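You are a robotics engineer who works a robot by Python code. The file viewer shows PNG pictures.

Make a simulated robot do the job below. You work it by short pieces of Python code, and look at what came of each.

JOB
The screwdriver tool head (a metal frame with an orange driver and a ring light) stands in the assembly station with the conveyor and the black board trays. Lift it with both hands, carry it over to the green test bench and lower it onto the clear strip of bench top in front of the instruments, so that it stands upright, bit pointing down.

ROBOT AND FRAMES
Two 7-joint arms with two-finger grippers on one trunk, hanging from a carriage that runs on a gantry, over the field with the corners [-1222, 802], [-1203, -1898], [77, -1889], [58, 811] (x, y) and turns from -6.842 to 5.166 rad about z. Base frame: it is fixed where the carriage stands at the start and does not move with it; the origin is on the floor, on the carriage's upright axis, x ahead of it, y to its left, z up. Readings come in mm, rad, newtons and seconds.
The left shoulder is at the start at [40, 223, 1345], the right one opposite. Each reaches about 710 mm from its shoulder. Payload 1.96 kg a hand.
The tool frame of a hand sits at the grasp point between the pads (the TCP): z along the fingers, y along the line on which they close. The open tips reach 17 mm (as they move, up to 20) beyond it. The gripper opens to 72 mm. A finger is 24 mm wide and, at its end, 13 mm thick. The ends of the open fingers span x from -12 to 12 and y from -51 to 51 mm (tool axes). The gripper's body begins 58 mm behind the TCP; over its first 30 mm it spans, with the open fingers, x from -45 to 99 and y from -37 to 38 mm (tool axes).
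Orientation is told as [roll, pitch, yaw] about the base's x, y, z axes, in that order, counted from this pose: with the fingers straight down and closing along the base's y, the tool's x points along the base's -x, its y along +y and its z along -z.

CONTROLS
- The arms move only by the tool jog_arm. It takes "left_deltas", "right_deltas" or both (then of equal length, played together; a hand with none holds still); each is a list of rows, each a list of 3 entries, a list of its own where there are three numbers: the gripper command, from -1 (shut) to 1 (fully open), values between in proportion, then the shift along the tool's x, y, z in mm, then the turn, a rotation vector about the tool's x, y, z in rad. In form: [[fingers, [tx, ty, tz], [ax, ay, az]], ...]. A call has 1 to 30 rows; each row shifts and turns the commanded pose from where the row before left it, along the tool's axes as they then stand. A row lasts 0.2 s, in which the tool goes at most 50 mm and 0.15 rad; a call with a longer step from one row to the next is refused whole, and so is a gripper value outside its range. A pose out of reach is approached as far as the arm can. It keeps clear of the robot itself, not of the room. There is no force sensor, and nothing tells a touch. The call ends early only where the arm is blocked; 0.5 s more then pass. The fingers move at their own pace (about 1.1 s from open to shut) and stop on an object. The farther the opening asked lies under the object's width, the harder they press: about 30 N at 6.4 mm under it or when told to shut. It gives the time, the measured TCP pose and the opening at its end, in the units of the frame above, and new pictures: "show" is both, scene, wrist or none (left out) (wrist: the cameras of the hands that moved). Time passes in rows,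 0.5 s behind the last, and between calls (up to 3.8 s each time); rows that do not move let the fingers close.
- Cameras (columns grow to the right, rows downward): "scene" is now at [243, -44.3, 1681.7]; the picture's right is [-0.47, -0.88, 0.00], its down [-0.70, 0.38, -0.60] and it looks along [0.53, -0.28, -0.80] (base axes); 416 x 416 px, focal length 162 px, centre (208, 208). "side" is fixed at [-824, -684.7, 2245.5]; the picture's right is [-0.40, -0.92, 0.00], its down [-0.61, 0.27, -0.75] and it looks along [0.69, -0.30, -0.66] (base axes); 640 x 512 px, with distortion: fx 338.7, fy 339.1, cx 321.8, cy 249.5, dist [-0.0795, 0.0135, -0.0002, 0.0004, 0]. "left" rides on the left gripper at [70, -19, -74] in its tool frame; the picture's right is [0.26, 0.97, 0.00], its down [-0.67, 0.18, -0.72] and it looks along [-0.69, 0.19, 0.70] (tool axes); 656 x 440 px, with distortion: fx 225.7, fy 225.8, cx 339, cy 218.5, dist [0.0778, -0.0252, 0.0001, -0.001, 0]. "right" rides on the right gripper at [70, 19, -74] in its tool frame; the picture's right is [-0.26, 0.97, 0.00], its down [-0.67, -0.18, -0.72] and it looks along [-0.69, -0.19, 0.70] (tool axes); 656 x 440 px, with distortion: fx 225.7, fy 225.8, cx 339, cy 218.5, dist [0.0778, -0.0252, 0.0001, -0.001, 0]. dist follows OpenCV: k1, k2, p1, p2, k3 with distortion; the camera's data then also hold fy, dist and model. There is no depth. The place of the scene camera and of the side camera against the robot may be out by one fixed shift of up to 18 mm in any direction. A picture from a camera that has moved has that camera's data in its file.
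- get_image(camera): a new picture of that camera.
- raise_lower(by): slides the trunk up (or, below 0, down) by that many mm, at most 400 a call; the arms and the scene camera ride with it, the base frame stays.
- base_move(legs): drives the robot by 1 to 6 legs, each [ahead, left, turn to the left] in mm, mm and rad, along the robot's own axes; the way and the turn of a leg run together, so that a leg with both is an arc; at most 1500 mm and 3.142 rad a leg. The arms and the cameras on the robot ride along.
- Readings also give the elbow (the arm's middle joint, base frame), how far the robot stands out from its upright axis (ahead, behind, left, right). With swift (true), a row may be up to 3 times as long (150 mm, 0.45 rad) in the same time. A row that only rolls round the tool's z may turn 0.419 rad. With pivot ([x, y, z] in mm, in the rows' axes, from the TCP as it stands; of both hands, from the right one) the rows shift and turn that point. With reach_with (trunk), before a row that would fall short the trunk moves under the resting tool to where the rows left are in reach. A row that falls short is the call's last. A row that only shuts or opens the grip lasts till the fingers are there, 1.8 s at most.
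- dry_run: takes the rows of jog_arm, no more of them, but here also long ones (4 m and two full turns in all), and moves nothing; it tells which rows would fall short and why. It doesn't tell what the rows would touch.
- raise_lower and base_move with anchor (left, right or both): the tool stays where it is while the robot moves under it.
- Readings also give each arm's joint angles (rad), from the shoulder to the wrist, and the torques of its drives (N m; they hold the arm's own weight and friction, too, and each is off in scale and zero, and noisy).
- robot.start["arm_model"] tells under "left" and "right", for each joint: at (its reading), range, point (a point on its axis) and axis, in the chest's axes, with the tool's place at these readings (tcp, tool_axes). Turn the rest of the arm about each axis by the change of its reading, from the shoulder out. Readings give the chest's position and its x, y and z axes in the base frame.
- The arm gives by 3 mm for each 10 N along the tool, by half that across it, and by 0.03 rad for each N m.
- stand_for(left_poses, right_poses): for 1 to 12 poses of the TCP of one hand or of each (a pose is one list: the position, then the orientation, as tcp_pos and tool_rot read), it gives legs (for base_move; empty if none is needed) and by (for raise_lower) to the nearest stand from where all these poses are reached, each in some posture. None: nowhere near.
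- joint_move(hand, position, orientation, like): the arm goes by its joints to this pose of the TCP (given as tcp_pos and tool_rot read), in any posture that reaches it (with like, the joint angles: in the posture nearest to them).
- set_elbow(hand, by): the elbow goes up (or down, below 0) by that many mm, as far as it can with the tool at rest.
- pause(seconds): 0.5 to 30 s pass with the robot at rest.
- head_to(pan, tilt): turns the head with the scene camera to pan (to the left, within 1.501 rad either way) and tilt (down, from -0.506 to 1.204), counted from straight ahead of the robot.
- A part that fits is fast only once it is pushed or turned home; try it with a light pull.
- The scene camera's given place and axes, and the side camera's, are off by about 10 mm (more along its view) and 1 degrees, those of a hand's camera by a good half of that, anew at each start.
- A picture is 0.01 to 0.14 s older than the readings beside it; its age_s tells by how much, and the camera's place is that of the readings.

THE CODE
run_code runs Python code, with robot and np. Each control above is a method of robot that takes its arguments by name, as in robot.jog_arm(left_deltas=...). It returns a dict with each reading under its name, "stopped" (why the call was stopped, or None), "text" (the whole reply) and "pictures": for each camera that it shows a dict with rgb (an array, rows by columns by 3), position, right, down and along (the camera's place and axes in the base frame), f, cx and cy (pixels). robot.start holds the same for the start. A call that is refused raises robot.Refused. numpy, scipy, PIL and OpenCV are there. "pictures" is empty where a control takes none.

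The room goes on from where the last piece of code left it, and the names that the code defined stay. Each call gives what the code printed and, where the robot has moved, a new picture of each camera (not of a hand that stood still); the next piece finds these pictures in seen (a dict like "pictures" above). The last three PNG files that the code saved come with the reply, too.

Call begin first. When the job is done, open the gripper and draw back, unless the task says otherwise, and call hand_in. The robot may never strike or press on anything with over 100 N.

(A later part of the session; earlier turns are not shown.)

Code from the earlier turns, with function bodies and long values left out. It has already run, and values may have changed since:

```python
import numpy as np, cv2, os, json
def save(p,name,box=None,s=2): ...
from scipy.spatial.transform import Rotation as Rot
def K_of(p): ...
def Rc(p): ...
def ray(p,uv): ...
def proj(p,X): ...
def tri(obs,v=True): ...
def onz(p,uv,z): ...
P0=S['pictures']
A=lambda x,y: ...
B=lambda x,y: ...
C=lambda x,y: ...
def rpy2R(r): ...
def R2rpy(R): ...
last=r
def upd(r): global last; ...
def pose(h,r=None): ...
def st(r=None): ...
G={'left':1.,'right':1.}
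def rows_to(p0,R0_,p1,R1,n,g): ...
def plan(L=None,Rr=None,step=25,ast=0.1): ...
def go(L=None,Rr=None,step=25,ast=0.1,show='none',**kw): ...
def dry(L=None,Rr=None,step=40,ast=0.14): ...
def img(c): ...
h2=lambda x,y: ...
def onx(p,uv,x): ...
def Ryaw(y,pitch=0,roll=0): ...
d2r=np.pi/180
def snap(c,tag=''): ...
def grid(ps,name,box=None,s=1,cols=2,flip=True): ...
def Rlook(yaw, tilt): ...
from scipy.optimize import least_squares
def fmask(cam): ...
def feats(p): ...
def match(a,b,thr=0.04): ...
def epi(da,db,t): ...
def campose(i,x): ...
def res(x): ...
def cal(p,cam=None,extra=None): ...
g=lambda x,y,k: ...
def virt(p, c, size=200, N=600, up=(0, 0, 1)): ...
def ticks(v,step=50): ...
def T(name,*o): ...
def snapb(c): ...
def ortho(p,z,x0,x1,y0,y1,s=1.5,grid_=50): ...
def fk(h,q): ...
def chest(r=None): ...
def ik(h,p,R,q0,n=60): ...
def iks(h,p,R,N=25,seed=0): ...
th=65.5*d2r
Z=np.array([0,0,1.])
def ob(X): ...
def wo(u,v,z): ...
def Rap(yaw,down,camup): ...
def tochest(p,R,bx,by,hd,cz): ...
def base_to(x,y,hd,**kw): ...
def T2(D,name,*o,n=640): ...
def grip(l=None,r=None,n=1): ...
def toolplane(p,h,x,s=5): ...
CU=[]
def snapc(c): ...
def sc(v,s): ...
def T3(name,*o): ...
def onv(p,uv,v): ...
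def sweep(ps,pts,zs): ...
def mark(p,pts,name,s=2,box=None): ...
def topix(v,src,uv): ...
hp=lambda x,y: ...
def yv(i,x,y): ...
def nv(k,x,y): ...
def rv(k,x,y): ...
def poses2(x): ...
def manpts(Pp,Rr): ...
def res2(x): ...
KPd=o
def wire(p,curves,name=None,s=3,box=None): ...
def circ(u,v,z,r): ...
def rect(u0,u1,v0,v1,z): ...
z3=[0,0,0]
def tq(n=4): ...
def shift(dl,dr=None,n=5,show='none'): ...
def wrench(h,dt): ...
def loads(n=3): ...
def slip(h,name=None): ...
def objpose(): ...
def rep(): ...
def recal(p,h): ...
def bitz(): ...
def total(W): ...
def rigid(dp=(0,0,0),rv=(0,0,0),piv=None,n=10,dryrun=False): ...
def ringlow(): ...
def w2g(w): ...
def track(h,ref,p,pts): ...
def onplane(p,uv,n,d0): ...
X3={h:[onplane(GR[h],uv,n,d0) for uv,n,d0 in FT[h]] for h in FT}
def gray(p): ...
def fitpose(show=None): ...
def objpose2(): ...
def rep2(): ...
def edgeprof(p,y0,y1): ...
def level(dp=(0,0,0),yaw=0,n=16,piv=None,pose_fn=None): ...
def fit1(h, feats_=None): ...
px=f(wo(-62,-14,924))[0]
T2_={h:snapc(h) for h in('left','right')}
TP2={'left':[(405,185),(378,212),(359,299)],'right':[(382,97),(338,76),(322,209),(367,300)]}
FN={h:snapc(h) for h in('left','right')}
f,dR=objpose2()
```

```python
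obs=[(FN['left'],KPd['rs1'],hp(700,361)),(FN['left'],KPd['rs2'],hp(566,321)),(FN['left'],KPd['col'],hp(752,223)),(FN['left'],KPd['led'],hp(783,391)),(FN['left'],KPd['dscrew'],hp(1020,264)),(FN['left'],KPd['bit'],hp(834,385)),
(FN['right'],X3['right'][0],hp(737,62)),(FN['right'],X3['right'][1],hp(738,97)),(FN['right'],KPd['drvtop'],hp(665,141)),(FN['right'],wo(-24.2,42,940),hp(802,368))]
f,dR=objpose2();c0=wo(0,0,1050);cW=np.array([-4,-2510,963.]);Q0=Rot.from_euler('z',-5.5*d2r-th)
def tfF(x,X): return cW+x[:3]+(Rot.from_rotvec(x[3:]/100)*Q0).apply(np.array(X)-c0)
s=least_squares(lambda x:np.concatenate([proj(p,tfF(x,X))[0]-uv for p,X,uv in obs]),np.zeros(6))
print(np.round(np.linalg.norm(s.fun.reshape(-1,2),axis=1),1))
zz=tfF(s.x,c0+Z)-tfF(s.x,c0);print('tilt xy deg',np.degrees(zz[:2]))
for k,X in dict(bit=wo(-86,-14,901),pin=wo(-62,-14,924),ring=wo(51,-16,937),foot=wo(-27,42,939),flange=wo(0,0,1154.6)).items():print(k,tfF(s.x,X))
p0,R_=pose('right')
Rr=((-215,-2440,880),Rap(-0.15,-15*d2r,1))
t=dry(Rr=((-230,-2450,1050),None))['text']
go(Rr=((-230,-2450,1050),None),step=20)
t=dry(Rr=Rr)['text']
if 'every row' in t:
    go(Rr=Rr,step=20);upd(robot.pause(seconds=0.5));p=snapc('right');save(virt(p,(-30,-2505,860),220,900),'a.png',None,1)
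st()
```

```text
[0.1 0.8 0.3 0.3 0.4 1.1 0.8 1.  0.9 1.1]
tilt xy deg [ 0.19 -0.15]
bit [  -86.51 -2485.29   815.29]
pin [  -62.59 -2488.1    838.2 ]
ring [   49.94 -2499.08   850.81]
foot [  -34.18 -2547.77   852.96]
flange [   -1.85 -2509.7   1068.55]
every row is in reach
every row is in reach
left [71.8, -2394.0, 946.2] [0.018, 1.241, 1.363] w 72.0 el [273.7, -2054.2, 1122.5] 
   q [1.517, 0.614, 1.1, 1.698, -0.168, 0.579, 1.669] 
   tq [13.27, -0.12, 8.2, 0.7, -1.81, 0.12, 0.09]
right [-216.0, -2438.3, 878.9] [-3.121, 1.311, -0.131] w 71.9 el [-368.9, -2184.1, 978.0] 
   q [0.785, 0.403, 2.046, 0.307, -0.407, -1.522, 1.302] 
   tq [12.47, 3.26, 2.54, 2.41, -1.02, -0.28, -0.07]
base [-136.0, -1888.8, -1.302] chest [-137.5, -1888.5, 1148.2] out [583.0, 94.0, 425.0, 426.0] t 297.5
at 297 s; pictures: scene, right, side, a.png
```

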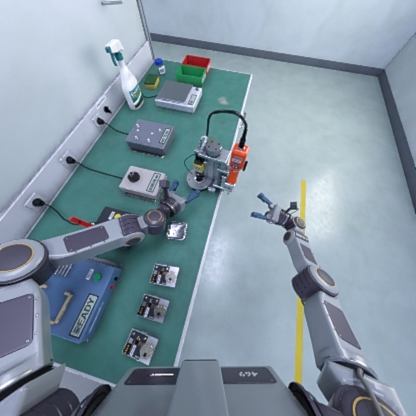

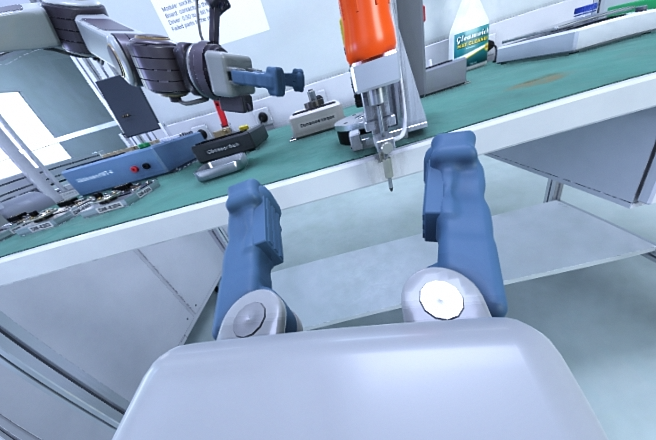

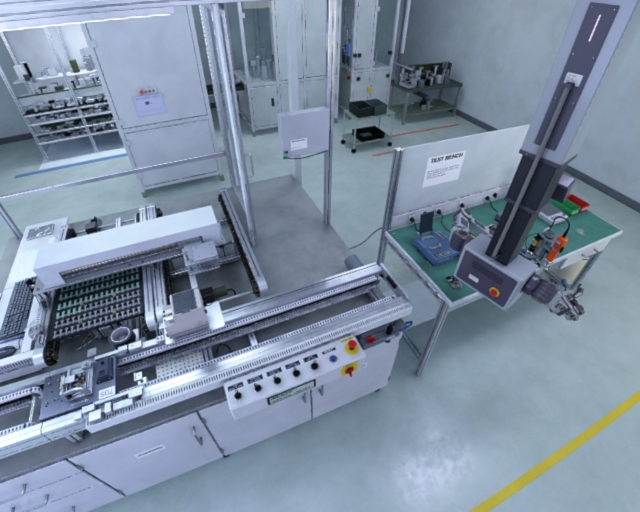

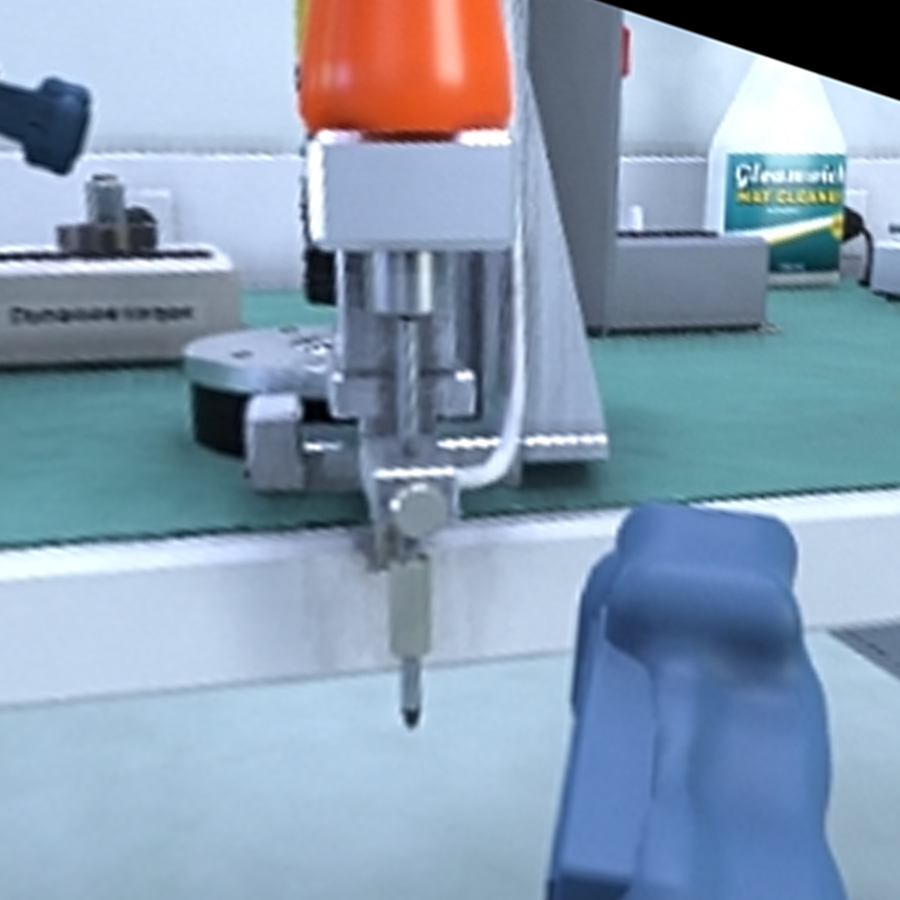

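```python
go(Rr=((-260,-2400,1000),Rap(-0.2,10*d2r,1)),step=20)
upd(robot.raise_lower(by=300))
b=last['robot x, y, heading'];base_to(-450,-1500,b[2])
upd(robot.pause(seconds=8));st()
sN=img('side');sc_=img('scene')
grid([P0['side'],sN],'a.png',(380,170,640,330),4,cols=1)
grid([P0['side'],sN],'b.png',(0,200,400,450),2.6,cols=1)
save(sc_,'c.png',None,2.5)
```

```text
left [-240.7, -2001.1, 1246.0] [0.017, 1.243, 1.368] w 72.0 el [-41.1, -1659.1, 1421.0] 
   q [1.515, 0.618, 1.112, 1.702, -0.159, 0.579, 1.667] 
   tq [13.31, -0.21, 8.46, 0.53, -1.81, 0.12, 0.1]
right [-573.0, -2008.1, 1299.7] [0.004, 1.397, 2.949] w 71.9 el [-854.7, -1766.2, 1454.0] 
   q [1.824, 1.215, 0.744, 1.611, -0.415, -0.726, 1.501] 
   tq [9.5, -2.54, 6.72, 0.07, -1.74, -0.14, -0.08]
base [-452.9, -1494.1, -1.301] chest [-452.4, -1497.5, 1445.4] out [583.0, 94.0, 425.0, 524.0] t 314.9
at 315 s; pictures: scene, right, left, side, a.png, b.png, c.png
```

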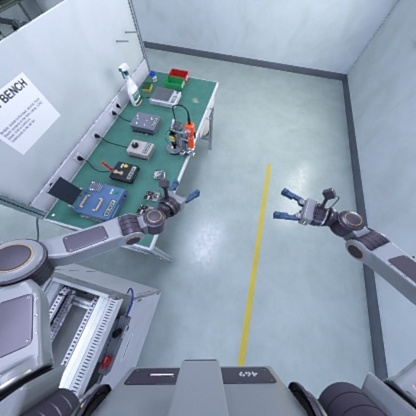

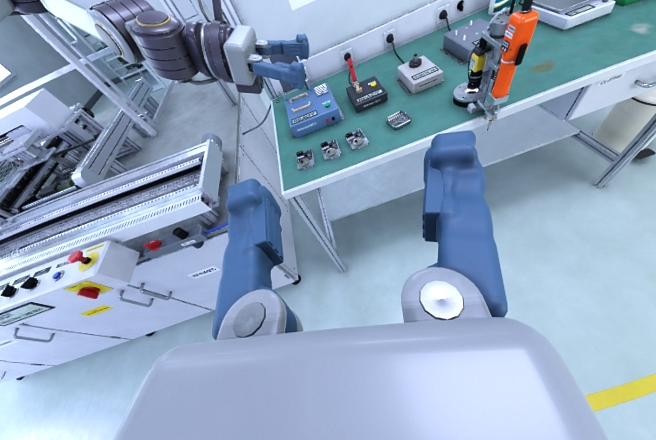

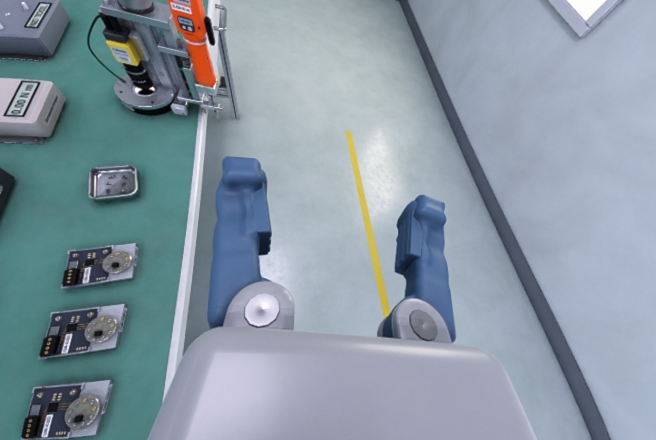

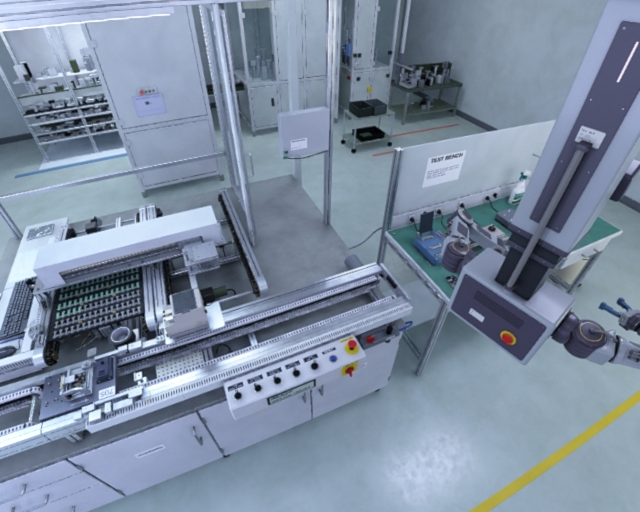

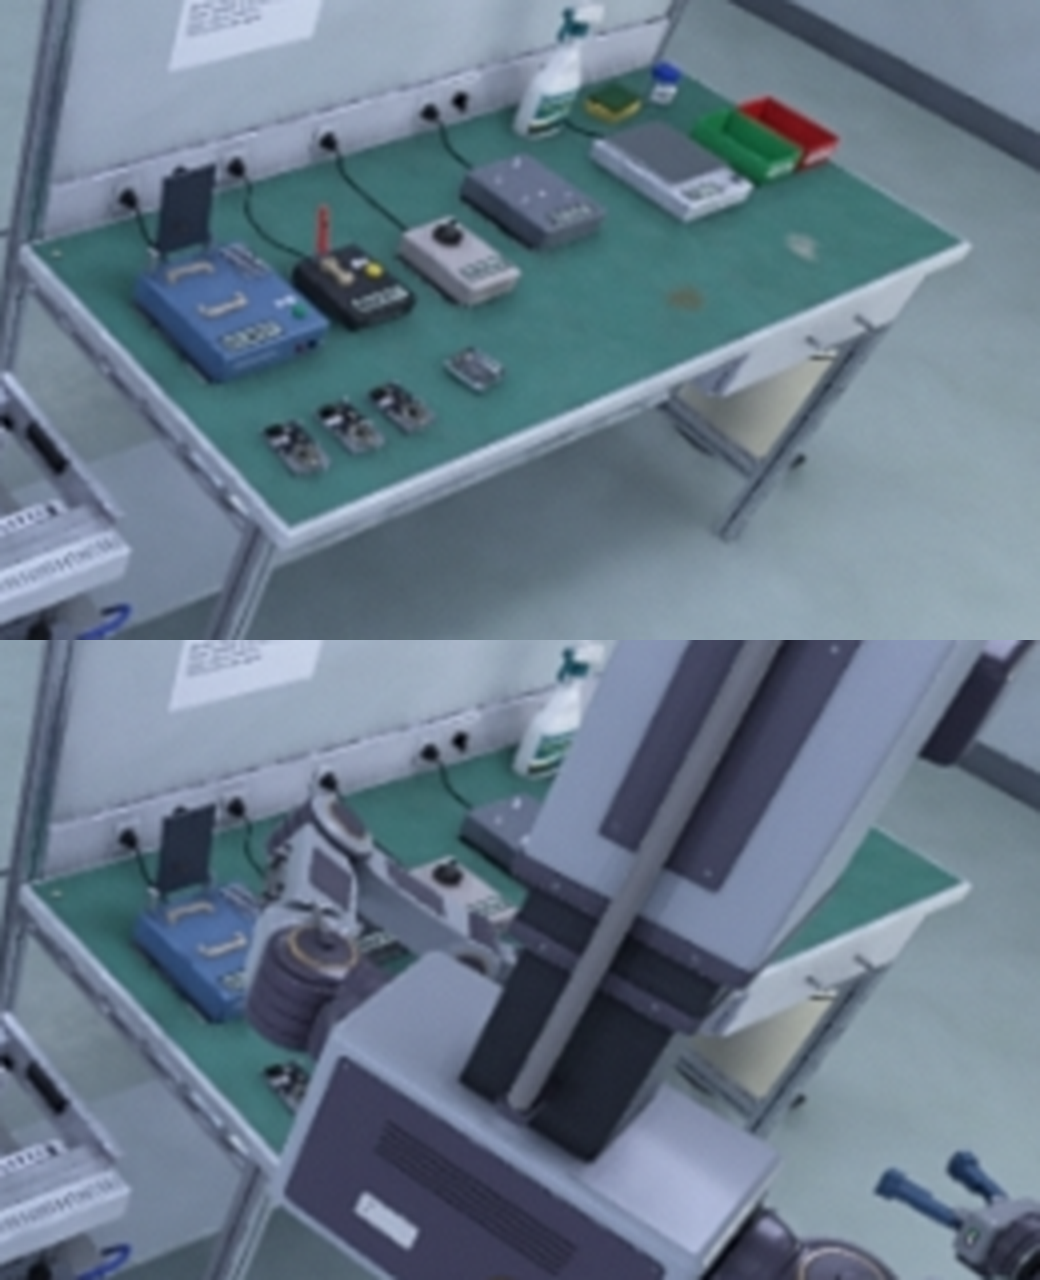

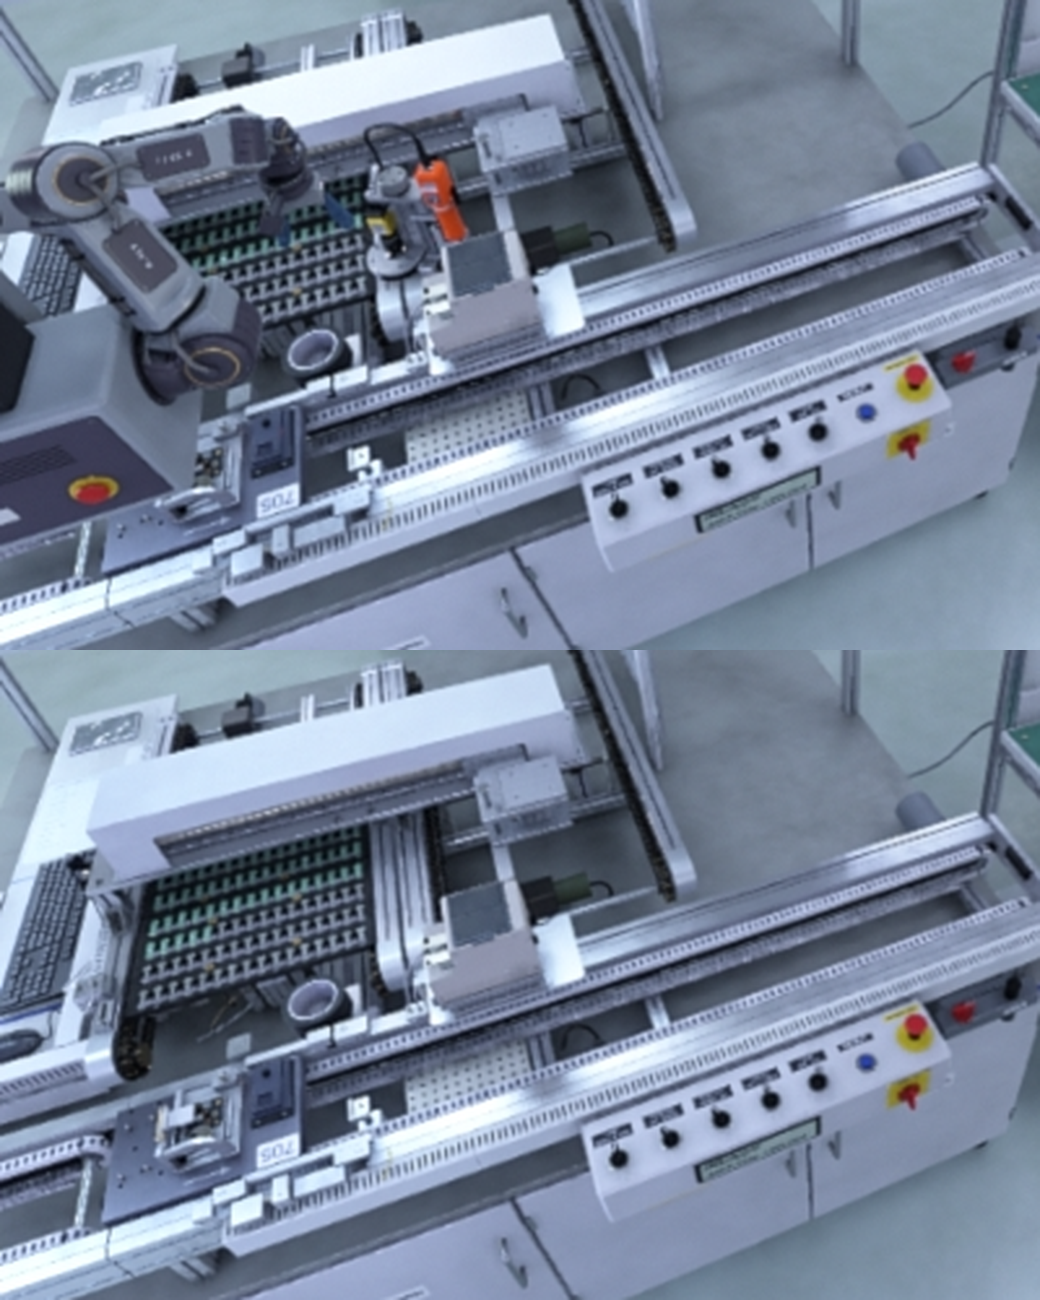

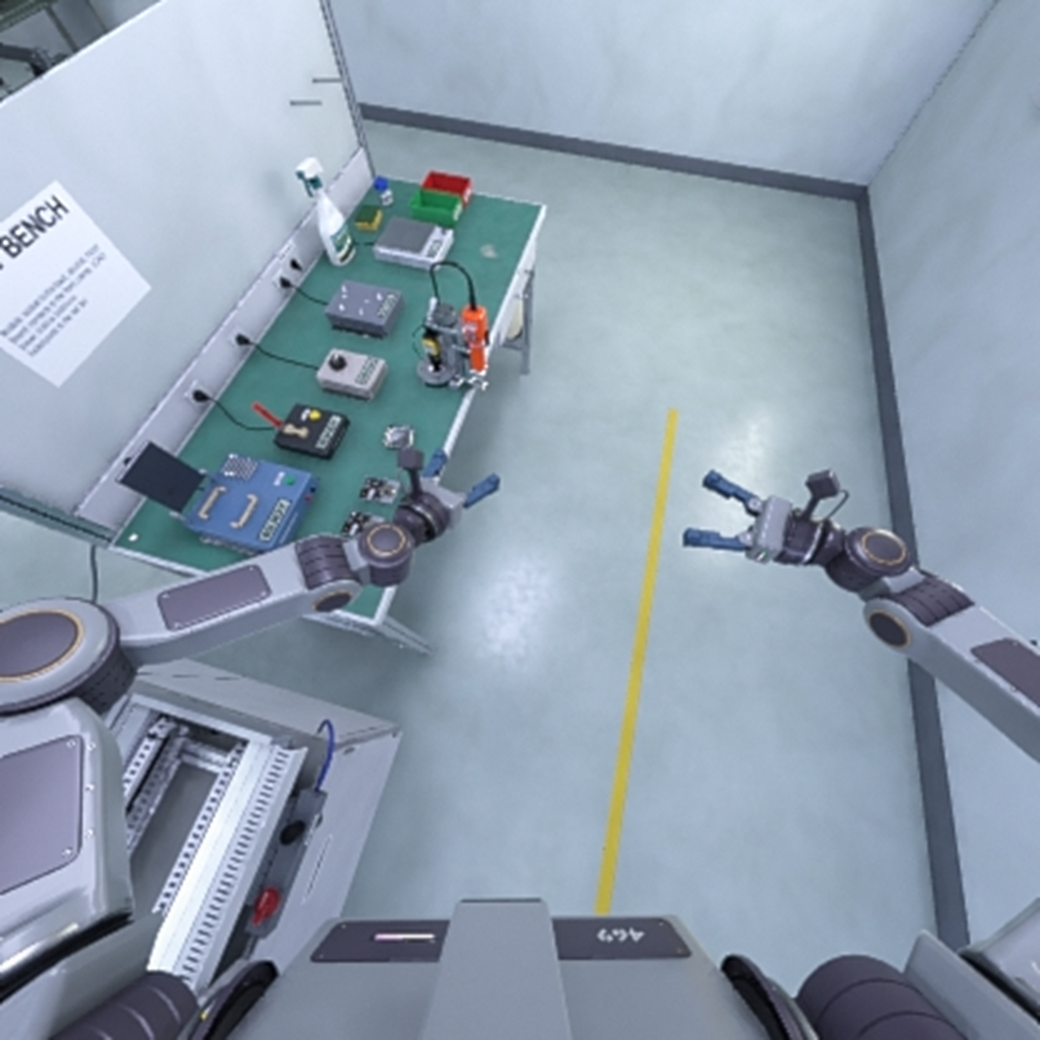

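Request:
hand_in()

```text
Handed in.
```

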